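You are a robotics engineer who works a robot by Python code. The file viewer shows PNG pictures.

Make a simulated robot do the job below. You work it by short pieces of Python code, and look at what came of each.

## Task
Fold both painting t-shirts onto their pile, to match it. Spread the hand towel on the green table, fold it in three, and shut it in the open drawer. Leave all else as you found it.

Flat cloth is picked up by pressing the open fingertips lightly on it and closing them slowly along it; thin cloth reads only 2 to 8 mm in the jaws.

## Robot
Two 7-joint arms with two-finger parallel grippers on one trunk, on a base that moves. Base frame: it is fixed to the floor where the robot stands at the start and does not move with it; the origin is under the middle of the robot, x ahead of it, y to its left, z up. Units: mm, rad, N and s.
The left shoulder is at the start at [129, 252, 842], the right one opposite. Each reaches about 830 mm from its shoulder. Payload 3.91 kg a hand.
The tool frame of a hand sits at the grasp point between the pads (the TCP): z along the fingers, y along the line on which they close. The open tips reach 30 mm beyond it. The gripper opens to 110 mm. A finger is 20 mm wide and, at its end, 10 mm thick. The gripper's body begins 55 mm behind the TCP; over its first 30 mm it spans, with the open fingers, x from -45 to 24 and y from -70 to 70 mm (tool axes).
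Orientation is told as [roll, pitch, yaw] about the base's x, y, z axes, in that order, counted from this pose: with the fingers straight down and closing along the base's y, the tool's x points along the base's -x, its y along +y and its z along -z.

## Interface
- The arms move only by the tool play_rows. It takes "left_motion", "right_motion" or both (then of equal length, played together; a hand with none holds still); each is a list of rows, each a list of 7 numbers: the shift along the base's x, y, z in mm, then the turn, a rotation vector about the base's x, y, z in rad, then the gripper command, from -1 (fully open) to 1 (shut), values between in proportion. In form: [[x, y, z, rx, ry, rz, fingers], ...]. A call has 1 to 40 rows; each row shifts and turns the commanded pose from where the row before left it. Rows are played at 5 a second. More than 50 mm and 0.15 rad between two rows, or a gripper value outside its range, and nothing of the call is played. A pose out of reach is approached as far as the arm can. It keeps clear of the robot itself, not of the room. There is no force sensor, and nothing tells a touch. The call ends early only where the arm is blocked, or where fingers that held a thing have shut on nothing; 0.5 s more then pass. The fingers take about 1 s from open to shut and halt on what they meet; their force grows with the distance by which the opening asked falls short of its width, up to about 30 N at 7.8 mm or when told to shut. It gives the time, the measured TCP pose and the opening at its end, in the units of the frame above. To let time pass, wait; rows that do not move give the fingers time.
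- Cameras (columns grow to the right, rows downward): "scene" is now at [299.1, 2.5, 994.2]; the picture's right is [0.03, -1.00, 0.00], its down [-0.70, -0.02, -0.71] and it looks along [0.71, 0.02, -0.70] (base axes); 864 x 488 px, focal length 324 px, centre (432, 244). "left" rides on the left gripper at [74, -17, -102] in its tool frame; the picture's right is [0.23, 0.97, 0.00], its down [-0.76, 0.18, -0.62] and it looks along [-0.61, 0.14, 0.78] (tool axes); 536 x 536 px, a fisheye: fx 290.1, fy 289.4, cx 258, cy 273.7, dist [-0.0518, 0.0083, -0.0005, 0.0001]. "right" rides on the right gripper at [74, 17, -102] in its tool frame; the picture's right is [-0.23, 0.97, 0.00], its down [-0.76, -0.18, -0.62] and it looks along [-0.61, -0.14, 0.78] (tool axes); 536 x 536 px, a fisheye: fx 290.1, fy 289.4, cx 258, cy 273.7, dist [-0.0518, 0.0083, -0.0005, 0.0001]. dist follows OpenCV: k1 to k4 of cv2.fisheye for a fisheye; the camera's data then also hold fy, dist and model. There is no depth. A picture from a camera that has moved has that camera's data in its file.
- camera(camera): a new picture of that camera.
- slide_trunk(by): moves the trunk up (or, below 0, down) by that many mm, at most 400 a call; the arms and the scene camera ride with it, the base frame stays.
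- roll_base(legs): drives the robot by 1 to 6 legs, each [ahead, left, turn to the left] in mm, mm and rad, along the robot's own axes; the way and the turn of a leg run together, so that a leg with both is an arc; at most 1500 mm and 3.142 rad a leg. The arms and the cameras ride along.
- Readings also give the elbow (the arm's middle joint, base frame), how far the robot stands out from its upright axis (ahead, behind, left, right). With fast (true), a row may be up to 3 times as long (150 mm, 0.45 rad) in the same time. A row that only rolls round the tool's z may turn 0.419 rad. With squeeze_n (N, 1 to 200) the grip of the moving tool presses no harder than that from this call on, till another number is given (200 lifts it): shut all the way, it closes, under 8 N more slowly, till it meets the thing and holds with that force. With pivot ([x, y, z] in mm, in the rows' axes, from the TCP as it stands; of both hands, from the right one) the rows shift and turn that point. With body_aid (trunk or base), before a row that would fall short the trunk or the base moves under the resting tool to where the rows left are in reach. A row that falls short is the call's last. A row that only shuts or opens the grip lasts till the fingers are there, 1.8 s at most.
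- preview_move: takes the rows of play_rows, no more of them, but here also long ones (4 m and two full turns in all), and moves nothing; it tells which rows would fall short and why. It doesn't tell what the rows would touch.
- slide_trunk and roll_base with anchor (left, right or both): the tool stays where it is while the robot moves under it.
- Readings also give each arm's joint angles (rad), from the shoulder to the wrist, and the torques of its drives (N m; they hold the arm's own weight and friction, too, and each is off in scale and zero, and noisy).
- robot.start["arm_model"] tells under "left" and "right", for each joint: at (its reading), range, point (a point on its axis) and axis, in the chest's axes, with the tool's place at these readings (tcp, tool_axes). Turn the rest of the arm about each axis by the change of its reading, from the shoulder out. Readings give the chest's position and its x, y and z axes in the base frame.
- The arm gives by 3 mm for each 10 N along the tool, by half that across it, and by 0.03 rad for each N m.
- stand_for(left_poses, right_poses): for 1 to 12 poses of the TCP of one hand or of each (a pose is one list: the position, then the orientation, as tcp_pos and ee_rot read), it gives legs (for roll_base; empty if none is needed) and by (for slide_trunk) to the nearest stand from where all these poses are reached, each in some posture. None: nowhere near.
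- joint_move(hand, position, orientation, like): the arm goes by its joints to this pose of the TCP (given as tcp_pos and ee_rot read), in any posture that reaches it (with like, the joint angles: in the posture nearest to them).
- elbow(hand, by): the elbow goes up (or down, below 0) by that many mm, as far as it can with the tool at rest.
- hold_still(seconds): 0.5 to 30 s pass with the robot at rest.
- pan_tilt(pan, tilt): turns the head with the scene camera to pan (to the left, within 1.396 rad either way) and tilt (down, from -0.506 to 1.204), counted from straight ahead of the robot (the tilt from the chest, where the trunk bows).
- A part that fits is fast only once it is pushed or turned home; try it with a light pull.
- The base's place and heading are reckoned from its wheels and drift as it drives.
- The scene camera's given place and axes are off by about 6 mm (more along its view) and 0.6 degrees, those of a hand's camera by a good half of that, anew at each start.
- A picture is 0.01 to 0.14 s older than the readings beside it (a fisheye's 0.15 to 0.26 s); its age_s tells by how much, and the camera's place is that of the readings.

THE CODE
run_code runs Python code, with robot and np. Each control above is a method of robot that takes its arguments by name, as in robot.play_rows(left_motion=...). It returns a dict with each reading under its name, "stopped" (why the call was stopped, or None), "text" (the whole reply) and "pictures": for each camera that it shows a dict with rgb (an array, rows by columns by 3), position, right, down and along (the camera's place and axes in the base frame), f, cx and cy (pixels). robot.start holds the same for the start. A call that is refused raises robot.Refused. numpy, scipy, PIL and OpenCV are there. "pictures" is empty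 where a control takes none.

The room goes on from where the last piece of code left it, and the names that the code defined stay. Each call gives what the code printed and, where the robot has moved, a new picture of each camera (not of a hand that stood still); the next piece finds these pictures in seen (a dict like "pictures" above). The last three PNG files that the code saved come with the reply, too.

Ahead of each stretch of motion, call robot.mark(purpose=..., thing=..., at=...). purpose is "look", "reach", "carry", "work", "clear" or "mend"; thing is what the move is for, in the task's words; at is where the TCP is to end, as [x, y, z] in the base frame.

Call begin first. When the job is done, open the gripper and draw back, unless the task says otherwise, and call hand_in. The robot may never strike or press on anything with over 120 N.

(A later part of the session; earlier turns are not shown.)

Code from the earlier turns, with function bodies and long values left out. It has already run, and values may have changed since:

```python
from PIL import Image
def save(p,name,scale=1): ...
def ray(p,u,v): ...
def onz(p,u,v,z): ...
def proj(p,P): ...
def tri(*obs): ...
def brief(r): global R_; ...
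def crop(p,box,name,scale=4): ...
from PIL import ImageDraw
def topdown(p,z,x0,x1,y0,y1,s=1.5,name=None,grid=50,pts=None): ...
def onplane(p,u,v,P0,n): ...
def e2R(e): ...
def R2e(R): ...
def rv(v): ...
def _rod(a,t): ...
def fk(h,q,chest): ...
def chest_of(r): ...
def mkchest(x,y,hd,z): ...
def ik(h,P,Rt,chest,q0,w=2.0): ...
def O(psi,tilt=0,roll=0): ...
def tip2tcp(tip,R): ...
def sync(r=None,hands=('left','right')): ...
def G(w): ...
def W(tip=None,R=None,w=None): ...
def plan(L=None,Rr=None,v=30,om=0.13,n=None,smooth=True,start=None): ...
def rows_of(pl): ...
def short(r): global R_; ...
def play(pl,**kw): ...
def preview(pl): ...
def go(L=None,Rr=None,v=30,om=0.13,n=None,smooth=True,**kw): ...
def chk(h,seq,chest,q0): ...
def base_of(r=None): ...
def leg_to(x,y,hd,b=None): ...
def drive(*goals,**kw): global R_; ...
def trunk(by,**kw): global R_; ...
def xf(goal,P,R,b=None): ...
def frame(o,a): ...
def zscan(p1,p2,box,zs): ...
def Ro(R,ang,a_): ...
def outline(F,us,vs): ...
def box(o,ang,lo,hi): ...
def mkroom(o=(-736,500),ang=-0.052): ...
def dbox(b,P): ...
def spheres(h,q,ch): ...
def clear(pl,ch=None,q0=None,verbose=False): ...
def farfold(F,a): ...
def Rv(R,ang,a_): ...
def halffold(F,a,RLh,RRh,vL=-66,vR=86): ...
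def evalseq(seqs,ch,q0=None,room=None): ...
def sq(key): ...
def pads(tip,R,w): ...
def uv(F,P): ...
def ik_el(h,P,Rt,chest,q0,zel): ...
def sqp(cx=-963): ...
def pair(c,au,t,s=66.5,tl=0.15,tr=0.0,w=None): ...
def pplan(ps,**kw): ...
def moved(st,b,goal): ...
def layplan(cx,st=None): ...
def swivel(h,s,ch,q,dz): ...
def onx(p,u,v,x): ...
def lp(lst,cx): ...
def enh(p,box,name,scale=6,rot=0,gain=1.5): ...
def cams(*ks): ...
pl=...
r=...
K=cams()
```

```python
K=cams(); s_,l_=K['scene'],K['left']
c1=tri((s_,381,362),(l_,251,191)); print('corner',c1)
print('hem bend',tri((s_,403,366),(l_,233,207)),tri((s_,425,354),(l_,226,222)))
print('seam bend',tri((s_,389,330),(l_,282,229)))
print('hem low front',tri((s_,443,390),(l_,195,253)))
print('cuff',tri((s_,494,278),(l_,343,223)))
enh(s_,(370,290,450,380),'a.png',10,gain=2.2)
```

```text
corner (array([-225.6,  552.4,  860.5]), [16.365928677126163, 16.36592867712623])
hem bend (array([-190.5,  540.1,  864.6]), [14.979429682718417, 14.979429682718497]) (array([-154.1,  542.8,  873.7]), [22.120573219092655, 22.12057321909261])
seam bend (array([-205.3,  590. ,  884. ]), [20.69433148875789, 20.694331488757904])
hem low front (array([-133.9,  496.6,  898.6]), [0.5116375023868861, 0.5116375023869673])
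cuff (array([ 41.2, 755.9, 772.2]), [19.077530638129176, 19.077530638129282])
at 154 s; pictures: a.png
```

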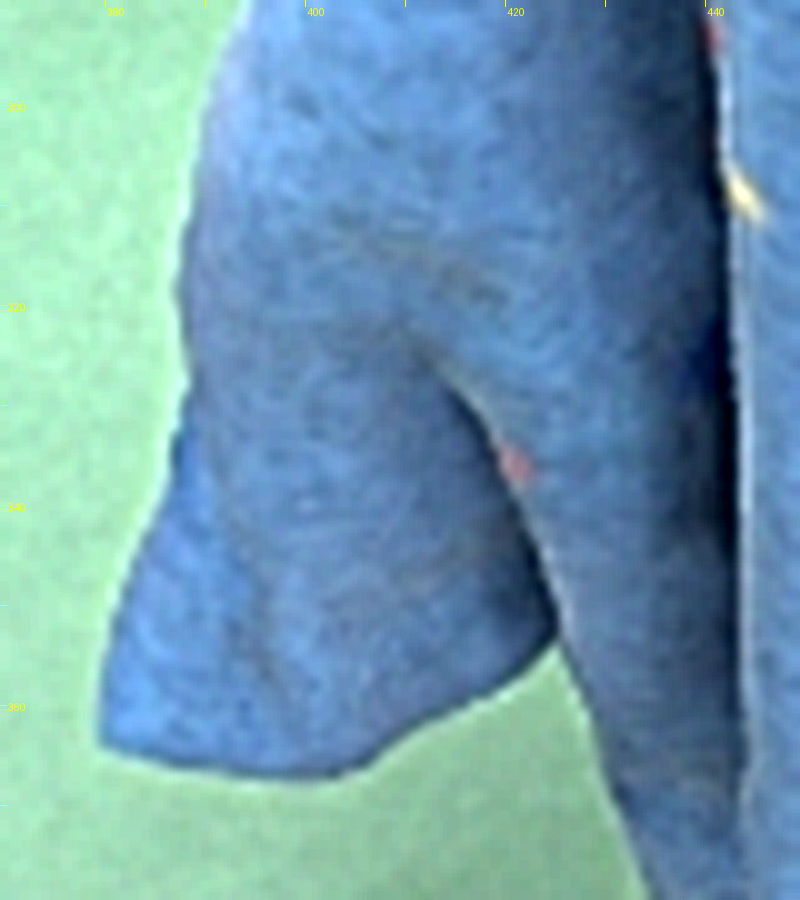

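```python
K=cams(); s_,l_=K['scene'],K['left']
def epi(pa,pts,pb,box,name,scale=6,ds=range(100,460,25),gain=2.0):
    enh(pb,box,name,scale,gain=gain); im=Image.open(name); d=ImageDraw.Draw(im)
    for (u,v),col in zip(pts,['red','magenta','orange','white','cyan','lime']):
        rr=ray(pa,u,v)
        for t in ds:
            P=np.array(pa['position'])+rr*t; q=proj(pb,P)
            if np.any(np.isnan(q)): continue
            x=(q[0]-box[0]+0.5)*scale;y=(q[1]-box[1]+0.5)*scale
            d.ellipse([x-2,y-2,x+2,y+2],fill=col); d.text((x+3,y+2),str(t),fill=col)
    im.save(name)
epi(l_,[(251,191),(282,229),(240,258),(195,253),(343,223)],s_,(330,240,520,420),'a.png',7)
enh(l_,(170,170,360,350),'b.png',5,gain=2.0)
rr=ray(l_,251,191)
for t in (200,225,250,275,300,325): print(t,l_['position']+rr*t)
short(robot.preview_move(left_motion=[[0,0,0,0,0,0,G(70)]]) and R_)
```

```text
200 [-260.8  535.4  867.5]
225 [-237.7  536.9  858. ]
250 [-214.6  538.5  848.5]
275 [-191.6  540.1  838.9]
300 [-168.5  541.6  829.4]
325 [-145.4  543.2  819.9]
t=149.8
  left tip [-300.3  539.8  904.5] open 68.6 err [-0.3 -0.2 -0.5] rot 0.003 elbow [-633.  312.  947.] q [0.53, 0.66, -0.35, 2.17, 1.34, -1.44, -0.75]
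  right tip [-119.5  579.6 1319.8] open 1.3 err [ 0.5 -0.5 -0.3] rot 0.006 elbow [ 215.  490. 1166.] q [1.68, 0.47, -0.43, 2.09, 1.54, -1.57, 0.3] 
  base [-192.9, 168.8, 1.525] chest [-190.8, 189.5, 1211.7]
at 154 s; pictures: scene, a.png, b.png
```

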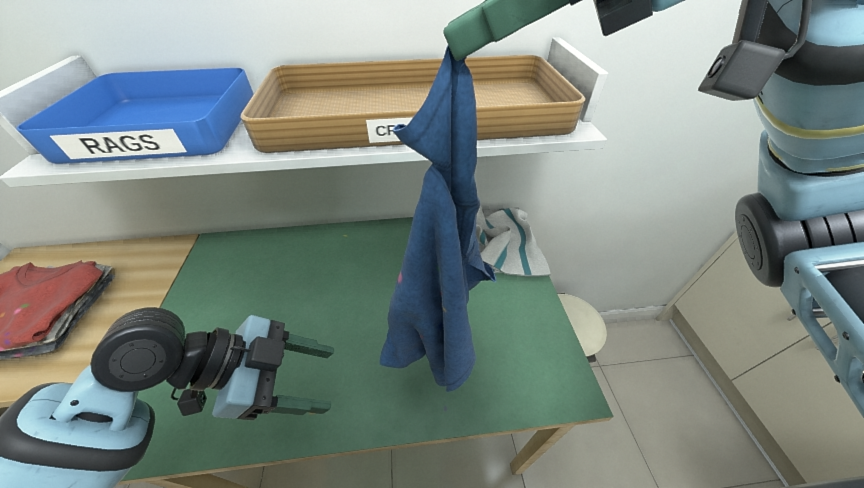

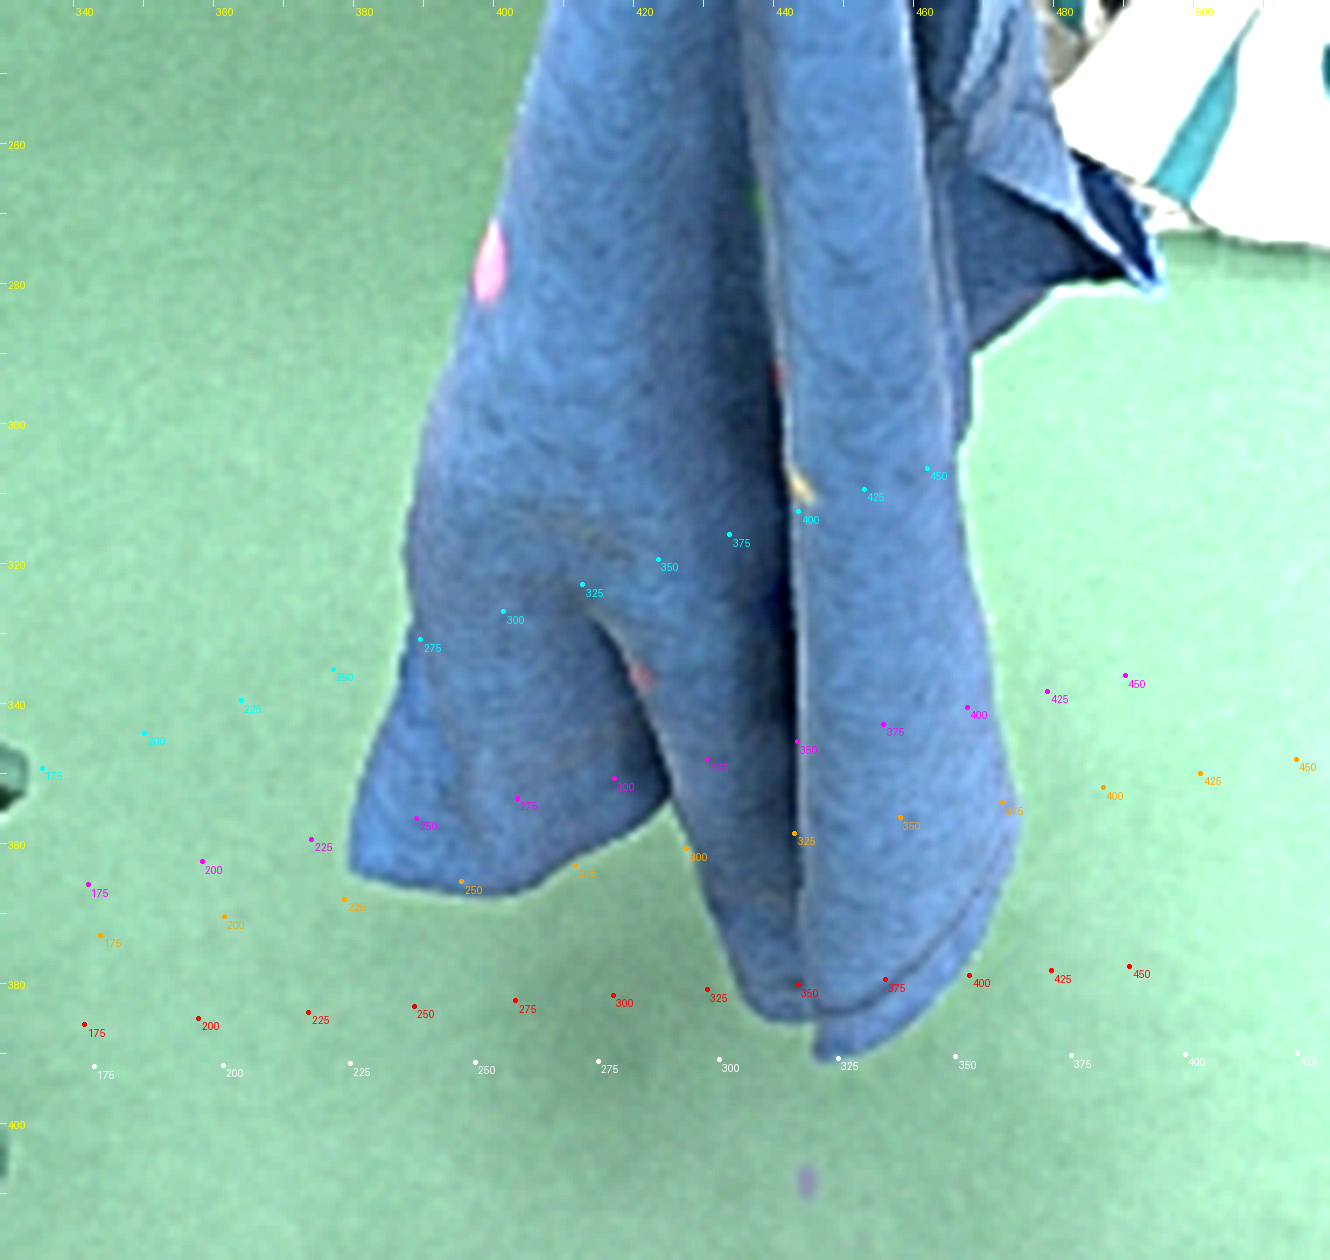

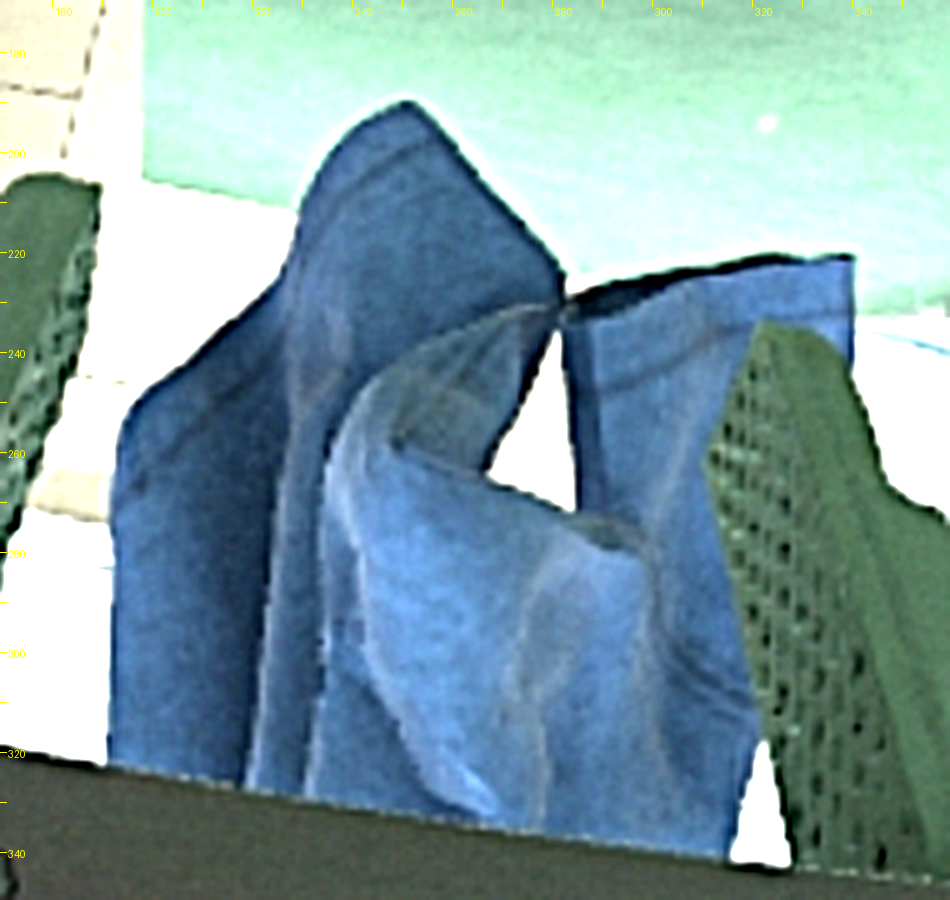

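```python
robot.mark(purpose="reach",thing="blue painting t-shirt",at=[-145,520,895])
Rl=O(0.85,1.45)
pl=plan([W([-265,490,893],O(0.4,1.15),70),W([-185,475,890],Rl)],[W([-120,580,1360]),W([-120,580,1395],O(2.7,1.15))],v=16,om=0.11)
clear(pl); r=preview(pl)
if 'every row is in reach' in r['text']:
    play(pl); r=robot.hold_still(seconds=1.0)
    K=cams(); enh(K['left'],(160,130,380,330),'a.png',5,gain=1.8); enh(K['scene'],(340,220,520,400),'b.png',6,gain=2.0)
```

```text
left ik err 0.0 end q [-0.35, 0.09, -0.45, 2.28, 0.79, -0.33, -1.01] elbow [-467.   35.  929.] {}
right ik err 0.0 end q [1.82, 0.42, -0.39, 1.95, 1.56, -1.57, 0.31] elbow [ 201.  500. 1210.] {}
arm-arm (347, 'body', 'upper', 10)
preview(11 rows): every row is in reach
t=159.9
  left tip [-186.4  475.6  889.8] open 68.6 err [-1.4  0.6 -0.2] rot 0.002 elbow [-577.  126.  915.] q [-0.08, 0.47, -0.78, 2.28, -0.75, -0.3, 0.77]
  right tip [-119.7  579.9 1394.4] open 1.3 err [ 0.2 -0.2 -0.7] rot 0.004 elbow [ 202.  499. 1209.] q [1.82, 0.42, -0.39, 1.96, 1.56, -1.57, 0.31] 
  base [-192.9, 168.9, 1.525] chest [-191.4, 190.1, 1211.3] left joints allow a turn about the tool's z of: [4.887, 0.0] right joints allow a turn about the tool's z of: [2.618, -3.316]
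at 161 s; pictures: scene, right, left, a.png, b.png
```

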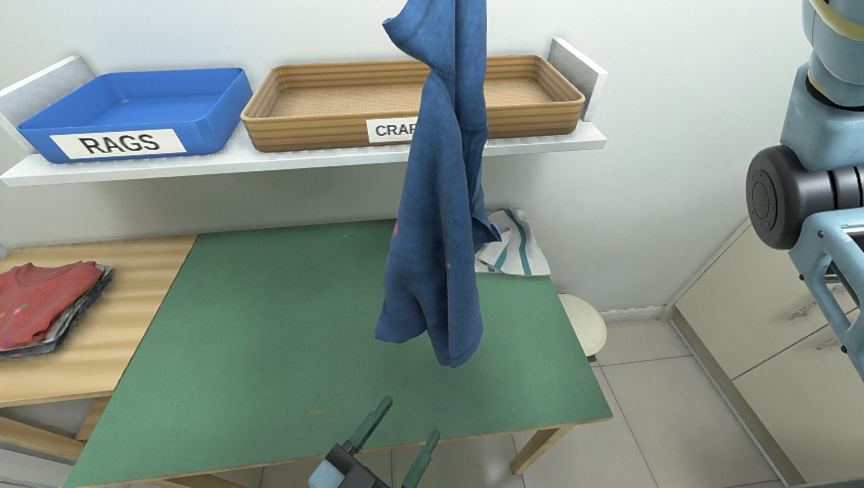

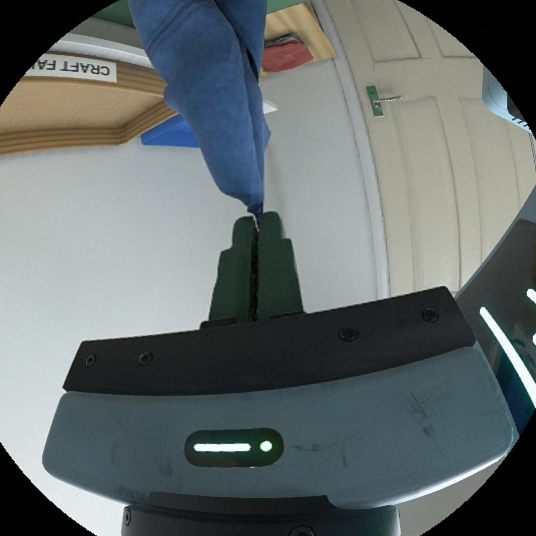

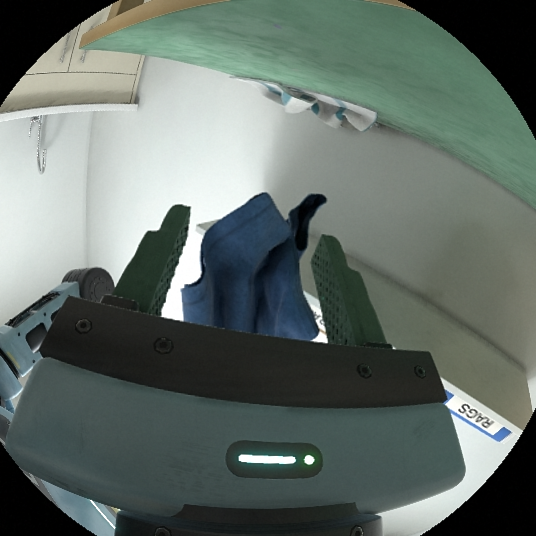

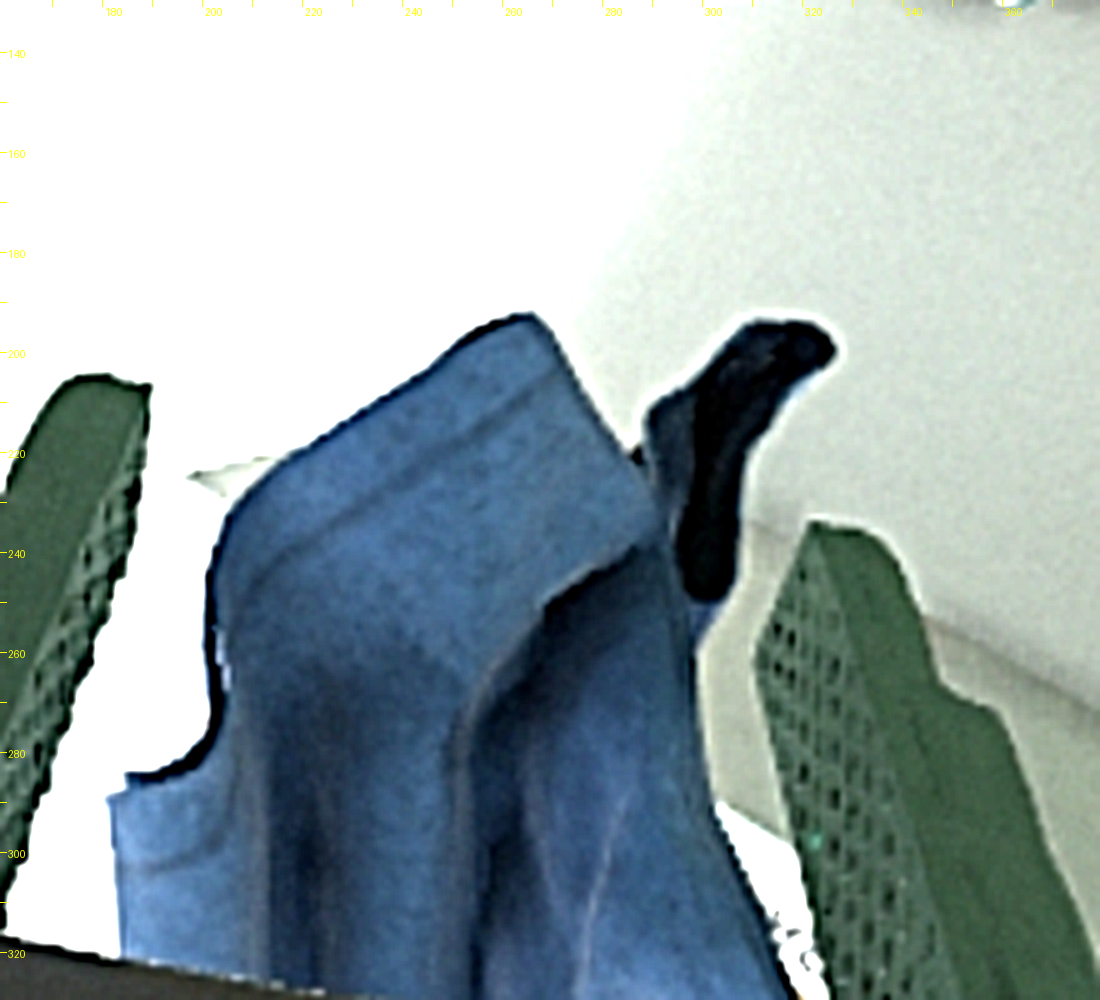

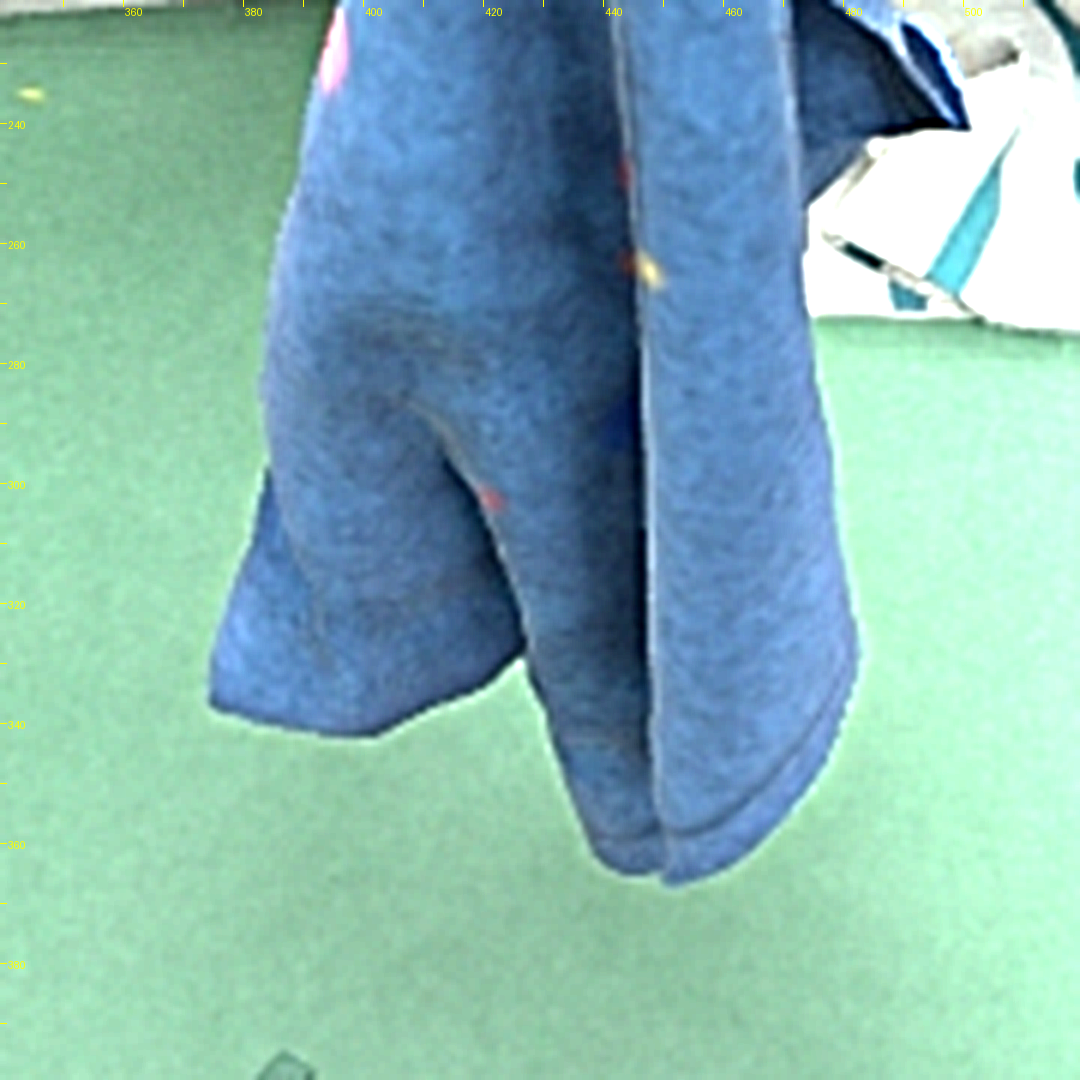

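```python
l0=dict(l_); l0['position']=np.array(l_['position'])+[0,0,74.7]
l1=K['left']; s1=K['scene']
print('corner',tri((l0,251,189.5),(l1,266,192)))
print('stitch at seam',tri((l0,256,198),(l1,271,204)))
print('seam up',tri((l0,281,226),(l1,292,234)))
print('hem bend',tri((l1,210,226),(s1,442,365)),tri((l1,210,226),(l0,232,205)))
epi(l0,[(251,189.5),(240,194),(232,205),(229,220),(270,212)],l1,(170,150,340,320),'a.png',6,ds=range(300,440,15),gain=1.8)
```

```text
corner (array([-137.6,  543.2,  889.9]), [0.37918893966311756, 0.37918893966299727])
stitch at seam (array([-140.4,  550.4,  900. ]), [0.30246082828455406, 0.3024608282844249])
seam up (array([-150.6,  581.6,  929.4]), [0.09861866462493292, 0.09861866462485215])
hem bend (array([-124.2,  515.5,  925.3]), [9.909479564803512, 9.909479564803613]) (array([-118.9,  518. ,  915.6]), [11.811785797576578, 11.811785797576807])
at 161 s; pictures: a.png
```

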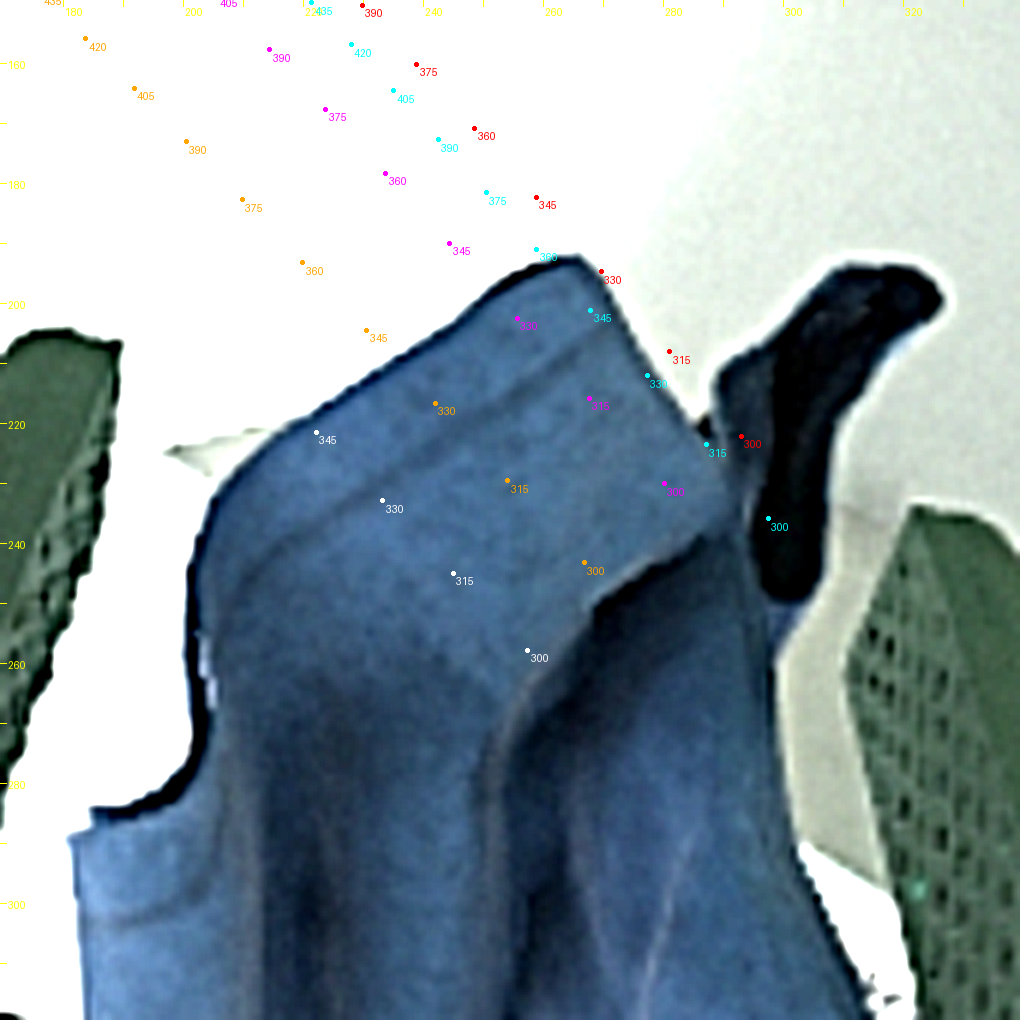

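```python
robot.mark(purpose="reach",thing="blue painting t-shirt",at=[-139,538,909])
pl=plan([W([-150,526,902],Rl),W([-119.6,560.6,905])],None,v=[16,12])
clear(pl); r=preview(pl)
if 'every row is in reach' in r['text']:
    play(pl)
    r=go([W(w=16),W(w=0),W()],None,n=[3,1,1],smooth=False)
    K=cams(); enh(K['left'],(170,140,350,330),'a.png',5,gain=1.8)
```

```text
left ik err 0.0 end q [0.31, 0.32, -0.92, 2.1, -0.53, -0.49, 0.69] elbow [-524.  238.  881.] {'table': (59, 'cam', 7)}
right ik err 0.0 end q [1.82, 0.42, -0.39, 1.96, 1.56, -1.57, 0.31] elbow [ 201.  500. 1209.] {}
arm-arm (319, 'body', 'upper', 7)
preview(8 rows): every row is in reach
t=163.1
  left tip [-120.   560.5  904.9] open 68.6 err [-0.3 -0.1 -0.2] rot 0.004 elbow [-525.  238.  882.] q [0.31, 0.33, -0.92, 2.1, -0.55, -0.49, 0.72]
  right tip [-118.8  579.8 1394.4] open 1.3 err [ 1.1 -0.3 -0.7] rot 0.004 elbow [ 202.  499. 1209.] q [1.82, 0.42, -0.39, 1.96, 1.56, -1.57, 0.31] 
  base [-192.9, 168.8, 1.525] chest [-190.5, 189.8, 1211.7] left joints allow a turn about the tool's z of: [5.236, -1.396]
t=165.7
  left tip [-120.3  560.3  904.8] open 3.6 err [-0.6 -0.3 -0.3] rot 0.005 elbow [-525.  238.  882.] q [0.31, 0.33, -0.92, 2.1, -0.55, -0.49, 0.72]
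  right tip [-119.   579.7 1394.4] open 1.3 err [ 0.9 -0.4 -0.7] rot 0.004 elbow [ 202.  499. 1209.] q [1.82, 0.42, -0.39, 1.96, 1.56, -1.57, 0.31] 
  base [-192.9, 168.8, 1.525] chest [-190.6, 189.7, 1211.7] left joints allow a turn about the tool's z of: [5.236, -1.396]
at 166 s; pictures: scene, left, a.png
```

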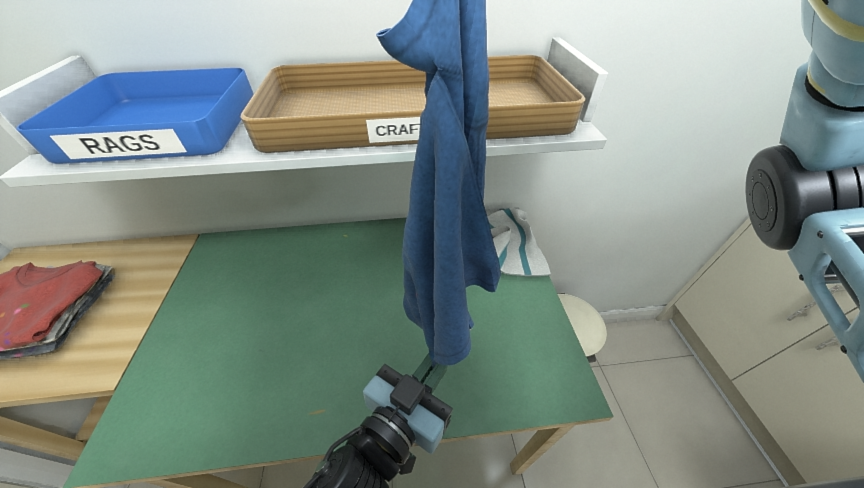

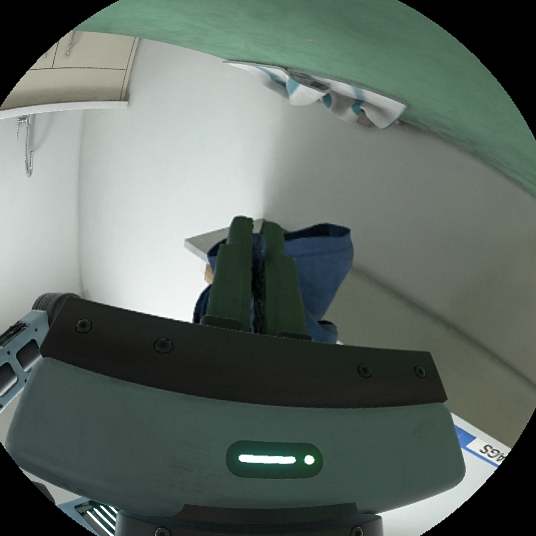

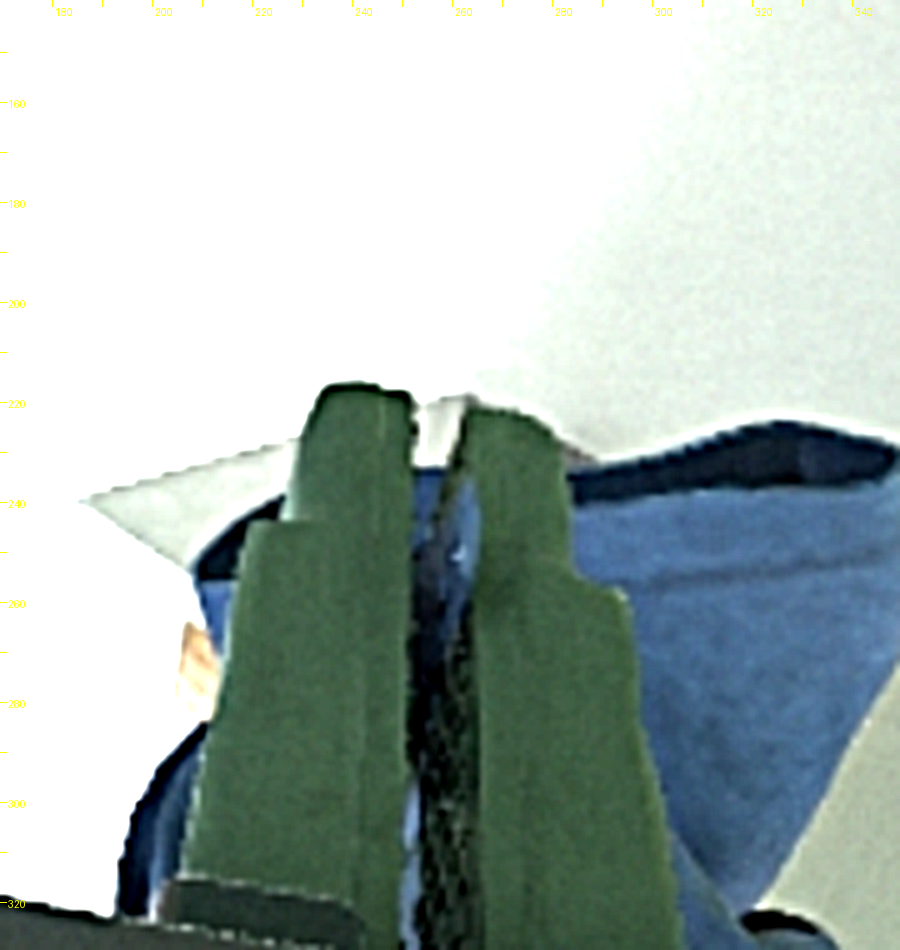

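```python
robot.mark(purpose="work",thing="blue painting t-shirt",at=[-250,580,1340])
pl=plan([W([-230,580,1000],O(0.55,1.15)),W([-270,600,1170],O(0.4,0.95)),W([-240,600,1325],O(0.35,0.95))],
        [W([-20,590,1340],O(2.7,1.1)),W([30,600,1170],O(2.75,0.95)),W([-50,595,1010],O(2.85,0.9))],v=30,om=0.1)
clear(pl); r=preview(pl)
if 'every row is in reach' in r['text']:
    play(pl)
    go(None,[W(w=70),W([-10,580,1020],O(2.85,1.0))],n=[2,3])
    r=robot.pan_tilt(pan=0.0,tilt=0.7); short(r)
```

```text
left ik err 0.0 end q [1.99, 0.74, -0.84, 1.97, 1.81, -1.32, 0.2] elbow [-635.  490. 1250.] {}
right ik err 0.0 end q [0.78, 0.61, -0.3, 2.15, 1.39, -1.46, -0.46] elbow [253. 334. 968.] {}
arm-arm (334, 'body', 'upper', 0)
preview(17 rows): every row is in reach
t=170.6
  left tip [-240.7  600.5 1325.1] open 3.6 err [-0.8  0.4 -0.1] rot 0.009 elbow [-641.  484. 1255.] q [2.02, 0.76, -0.88, 1.98, 1.83, -1.28, 0.2]
  right tip [ -49.9  594.4 1009.7] open 1.3 err [ 0.1 -0.6 -0.3] rot 0.005 elbow [251. 333. 966.] q [0.78, 0.6, -0.29, 2.15, 1.39, -1.46, -0.46] 
  base [-192.9, 168.8, 1.525] chest [-190.7, 189.8, 1211.6] left joints allow a turn about the tool's z of: [3.142, -2.967] right joints allow a turn about the tool's z of: [3.665, -2.443]
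t=172.6
  left tip [-241.   600.8 1324.2] open 3.6 err [-1.1  0.7 -1. ] rot 0.009 elbow [-642.  484. 1255.] q [2.02, 0.76, -0.88, 1.98, 1.83, -1.28, 0.2]
  right tip [  -9.6  579.8 1020.1] open 70.3 err [ 0.4 -0.1  0.2] rot 0.003 elbow [275. 294. 967.] q [0.64, 0.68, -0.12, 2.17, 1.55, -1.42, -0.59] 
  base [-192.9, 168.9, 1.525] chest [-190.9, 189.9, 1211.6] right joints allow a turn about the tool's z of: [3.491, -2.269]
t=173.7
  left tip [-240.6  600.5 1324.4] open 3.6 err [-0.7  0.4 -0.8] rot 0.009 elbow [-641.  484. 1255.] q [2.02, 0.76, -0.88, 1.98, 1.83, -1.28, 0.2]
  right tip [  -9.2  579.4 1019.9] open 70.3 err [ 0.8 -0.5 -0. ] rot 0.003 elbow [275. 293. 967.] q [0.64, 0.68, -0.12, 2.17, 1.55, -1.41, -0.59] 
  base [-192.9, 168.8, 1.525] chest [-190.6, 189.7, 1211.6]
at 174 s; pictures: scene, right, left
```

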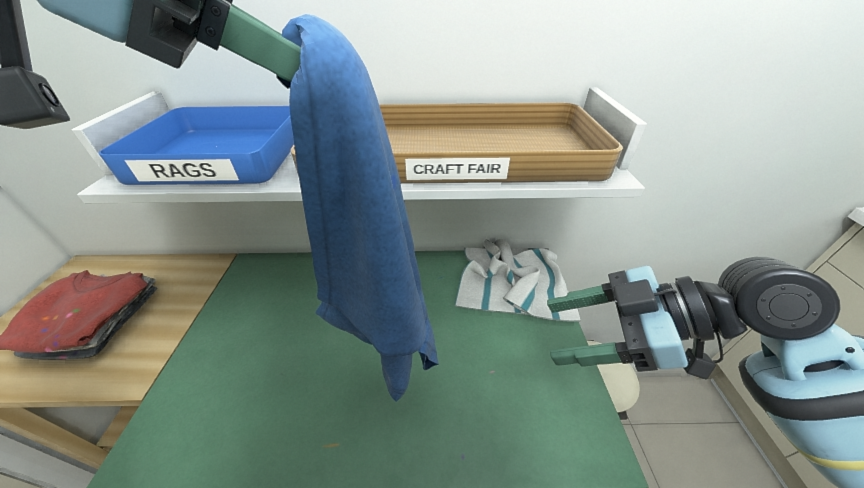

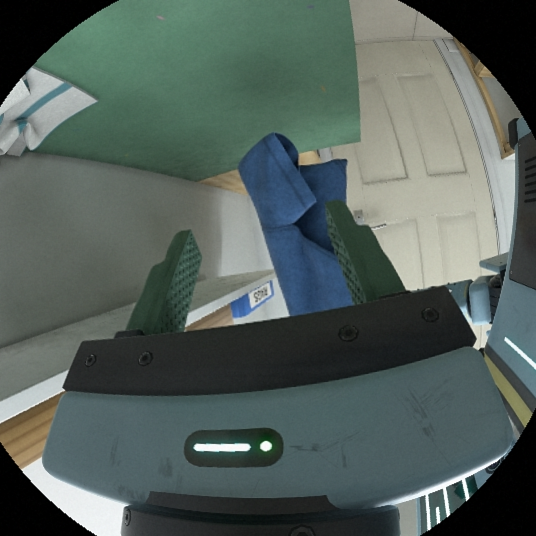

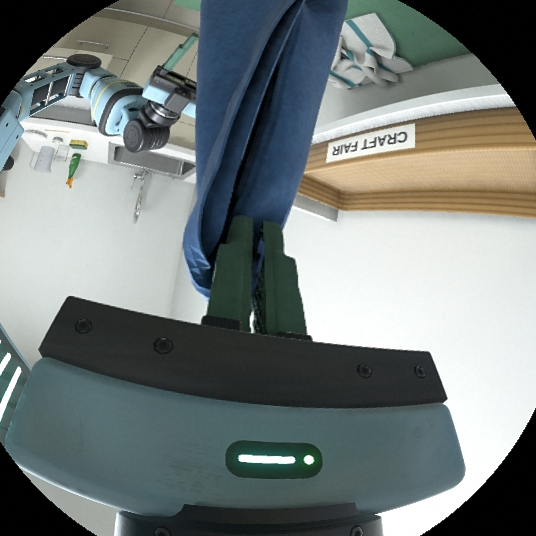

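```python
K=cams(); s_,r_=K['scene'],K['right']
enh(s_,(290,240,460,410),'a.png',6,gain=1.8); enh(r_,(230,120,380,270),'b.png',7,gain=1.8)
print('corner',tri((s_,316,313),(r_,347,160)))
print('hem up',tri((s_,318,297),(r_,346,180)))
epi(r_,[(347,160),(330,159),(320,164),(300,166),(346,200)],s_,(290,240,460,410),'c.png',6,ds=range(300,520,20),gain=1.8)
```

```text
corner (array([-331.7,  589.2,  960.2]), [65.98449906421307, 65.98449906421317])
hem up (array([-326.3,  595.5,  992. ]), [63.15939910795742, 63.15939910795766])
at 176 s; pictures: a.png, b.png, c.png
```

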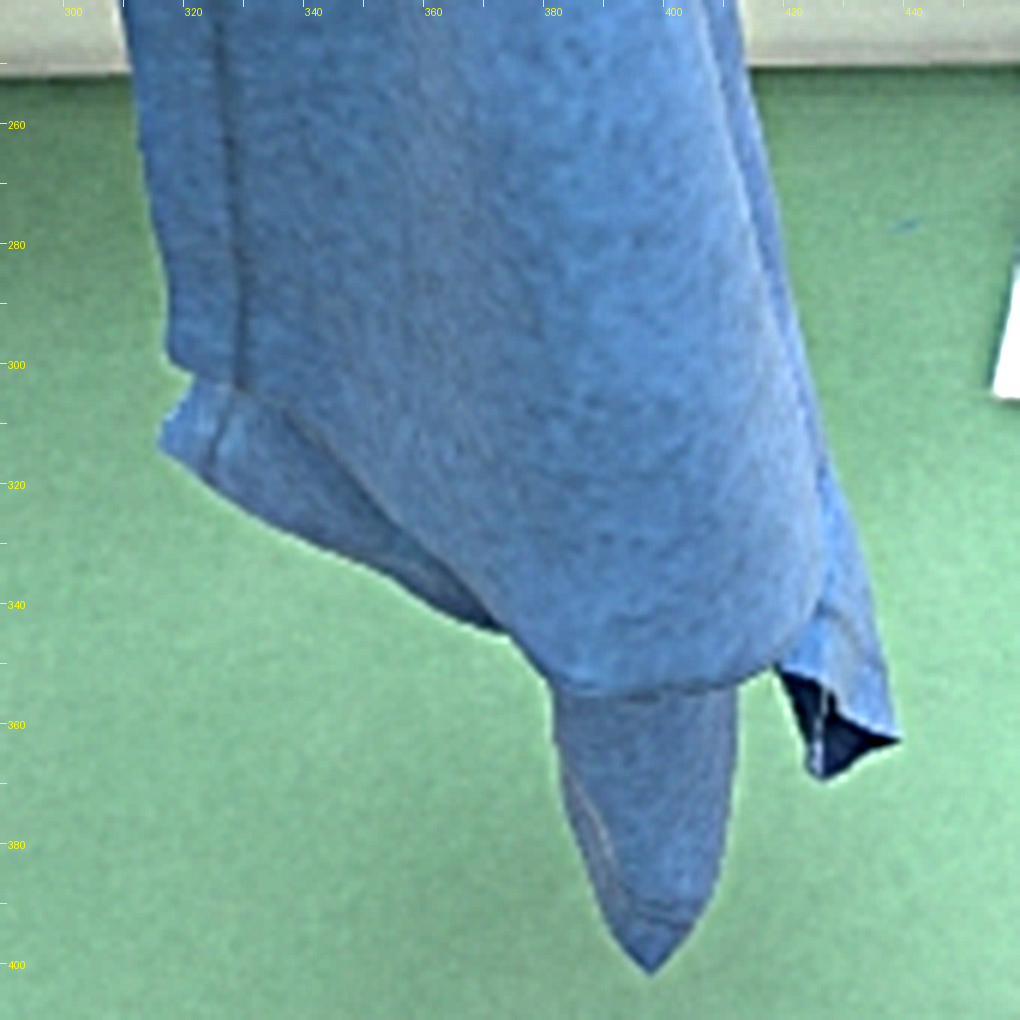

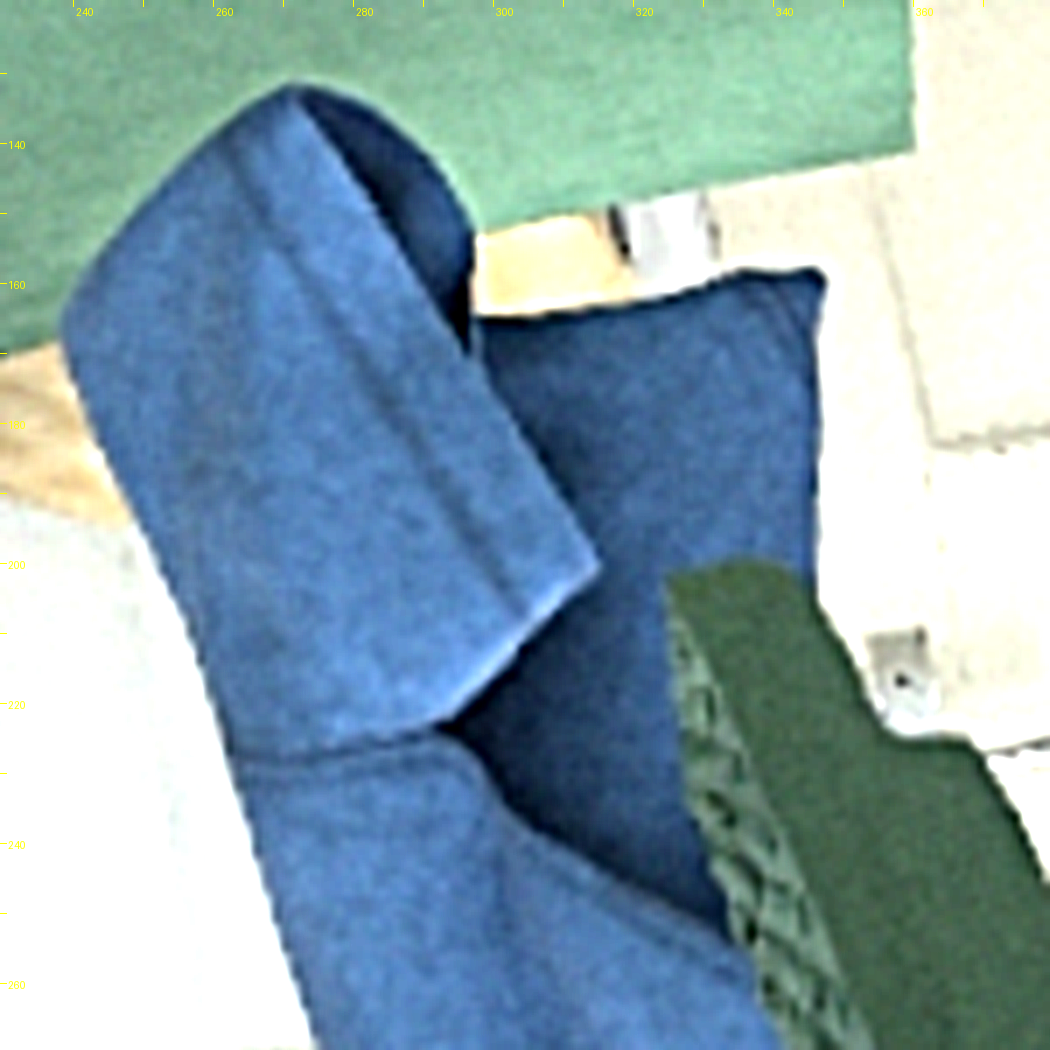

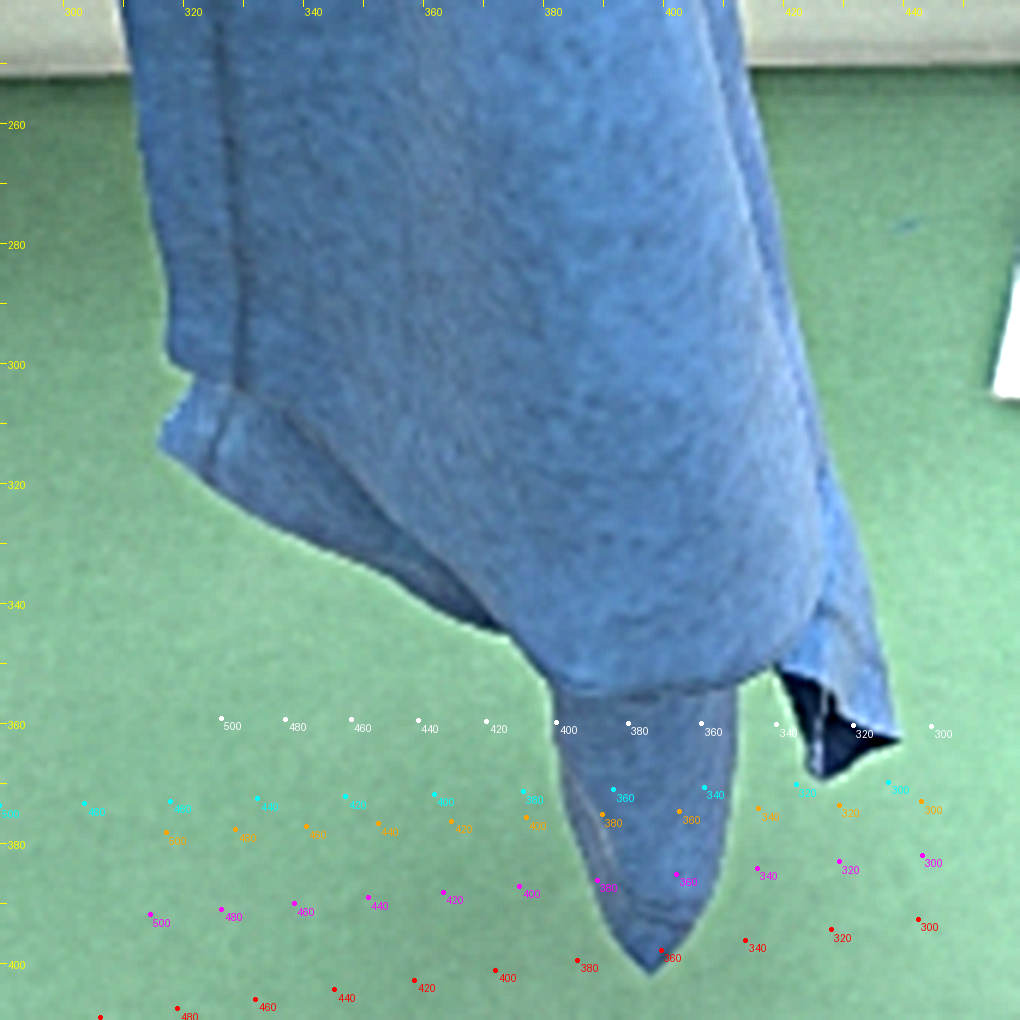

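```python
print([onz(s_,316,313,z) for z in (1060,1030,1000)])
robot.mark(purpose="reach",thing="blue painting t-shirt",at=[-235,500,1040])
pl=plan([W([-215,630,1325],O(0.85,0.95)),W([-200,655,1325],O(1.35,0.95))],[W([-90,530,1025],O(2.5,1.15)),W([-190,515,1030],O(2.15,1.3))],v=18,om=0.07)
clear(pl); r=preview(pl)
if 'every row is in reach' in r['text']:
    play(pl); robot.hold_still(seconds=1.0)
    K=cams(); s_,r_=K['scene'],K['right']
```

```text
[array([-317.1,  593.3, 1060. ]), array([-329.2,  617.2, 1030. ]), array([-341.3,  641.1, 1000. ])]
left ik err 0.0 end q [2.35, 0.4, -1.24, 1.94, 1.2, -1.7, 1.32] elbow [-530.  508. 1353.] {}
right ik err 65.0 end q [0.12, 0.02, -0.77, 2.49, -0.22, -0.98, 0.03] elbow [ 45. 150. 875.] {}
arm-arm (243, 'cam', 'body', 15)
preview(16 rows): right hand would fall short: row 7, 8, 9, 10, 11, 12, 13, 14, 15, 16 (row 7: joint 4 at its end (1 is at the shoulder); short by 14.0 mm and 0.052 rad; the last pose is in reach with the trunk moved by 50.0 mm; with body_aid the robot looks for a place from which the rows are in reach)
at 176 s; pictures: scene
```

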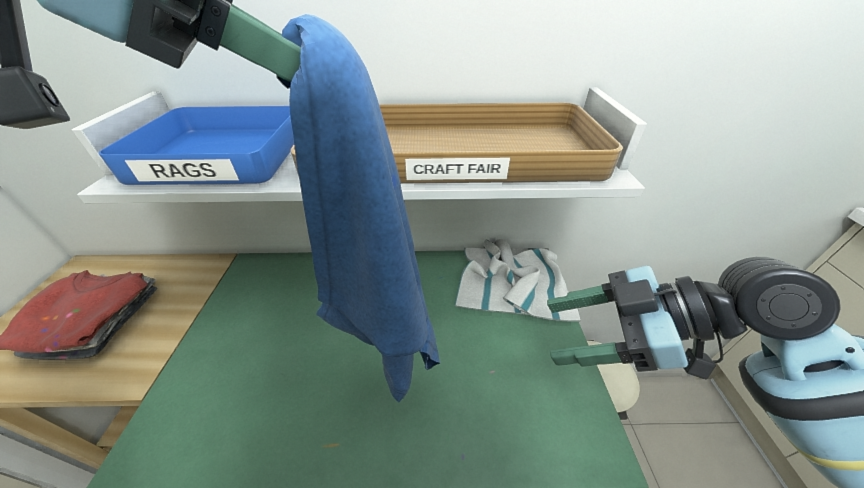

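```python
r=drive((-230,45,1.525),anchor='left'); sync(r)
pl=plan([W([-215,630,1325],O(0.85,0.95)),W([-200,655,1325],O(1.35,0.95))],[W([-110,500,1025],O(2.5,1.15)),W([-190,515,1030],O(2.15,1.3))],v=18,om=0.07)
clear(pl); r=preview(pl)
if 'every row is in reach' in r['text']:
    play(pl); robot.hold_still(seconds=1.0)
    K=cams(); s_,r_=K['scene'],K['right']
```

```text
t=179.8
  left tip [-241.9  596.4 1325.1] open 3.6 err [-1.9 -3.6  0. ] rot 0.002 elbow [-608.  397. 1260.] q [2.02, 0.52, -0.96, 1.49, 1.76, -1.3, -0.11]
  right tip [ -48.2  451.9 1019.8] open 70.3 err [ -38.2 -128.    -0.2] rot 0.002 elbow [236. 166. 967.] q [0.64, 0.68, -0.12, 2.17, 1.55, -1.41, -0.59] 
  base [-232.5, 36.2, 1.522] chest [-229.3, 62.0, 1211.6]
left ik err 0.0 end q [2.26, 0.23, -1.3, 1.45, 1.06, -1.49, 1.03] elbow [-511.  402. 1331.] {}
right ik err 0.0 end q [0.47, 0.07, -0.46, 2.33, 0.23, -1.11, -0.03] elbow [ 38. 141. 879.] {}
arm-arm (231, 'cam', 'body', 15)
preview(16 rows): every row is in reach
t=184.0
  left tip [-201.2  655.  1324.9] open 3.6 err [-1.2  0.  -0.2] rot 0.003 elbow [-513.  401. 1331.] q [2.26, 0.23, -1.3, 1.46, 1.05, -1.49, 1.04]
  right tip [-190.3  515.  1029.8] open 70.3 err [-0.2 -0.  -0.2] rot 0.003 elbow [ 45. 142. 881.] q [0.47, 0.1, -0.47, 2.33, 0.23, -1.1, -0.0] 
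  base [-232.5, 36.0, 1.522] chest [-229.6, 61.3, 1212.4] left joints allow a turn about the tool's z of: [4.014, -2.618] right joints allow a turn about the tool's z of: [0.524, -5.411]
at 185 s; pictures: scene, right, left
```

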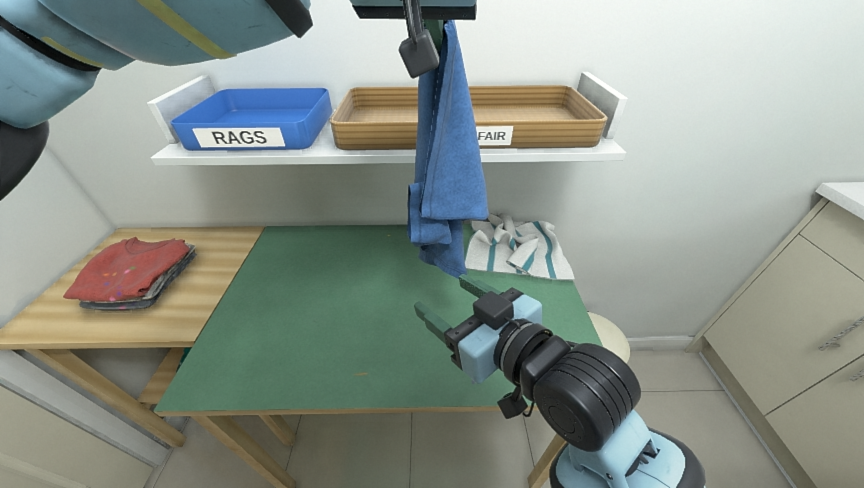

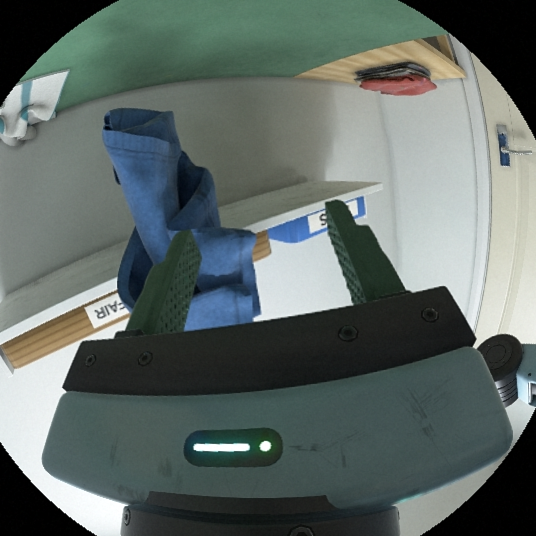

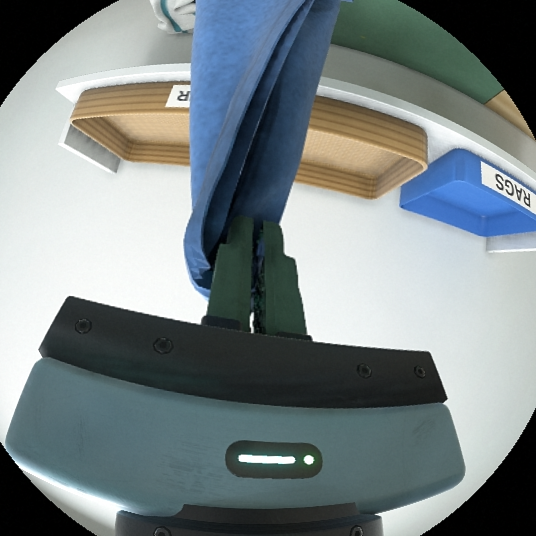

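```python
K=cams(); s_,r_=K['scene'],K['right']
enh(r_,(100,150,290,340),'b.png',6,gain=1.8)
epi(r_,[(258,233),(260,314),(254,260),(200,229),(240,230)],s_,(390,130,510,290),'a.png',7,ds=range(200,400,20),gain=1.6)
```

```text
at 186 s; pictures: b.png, a.png
```

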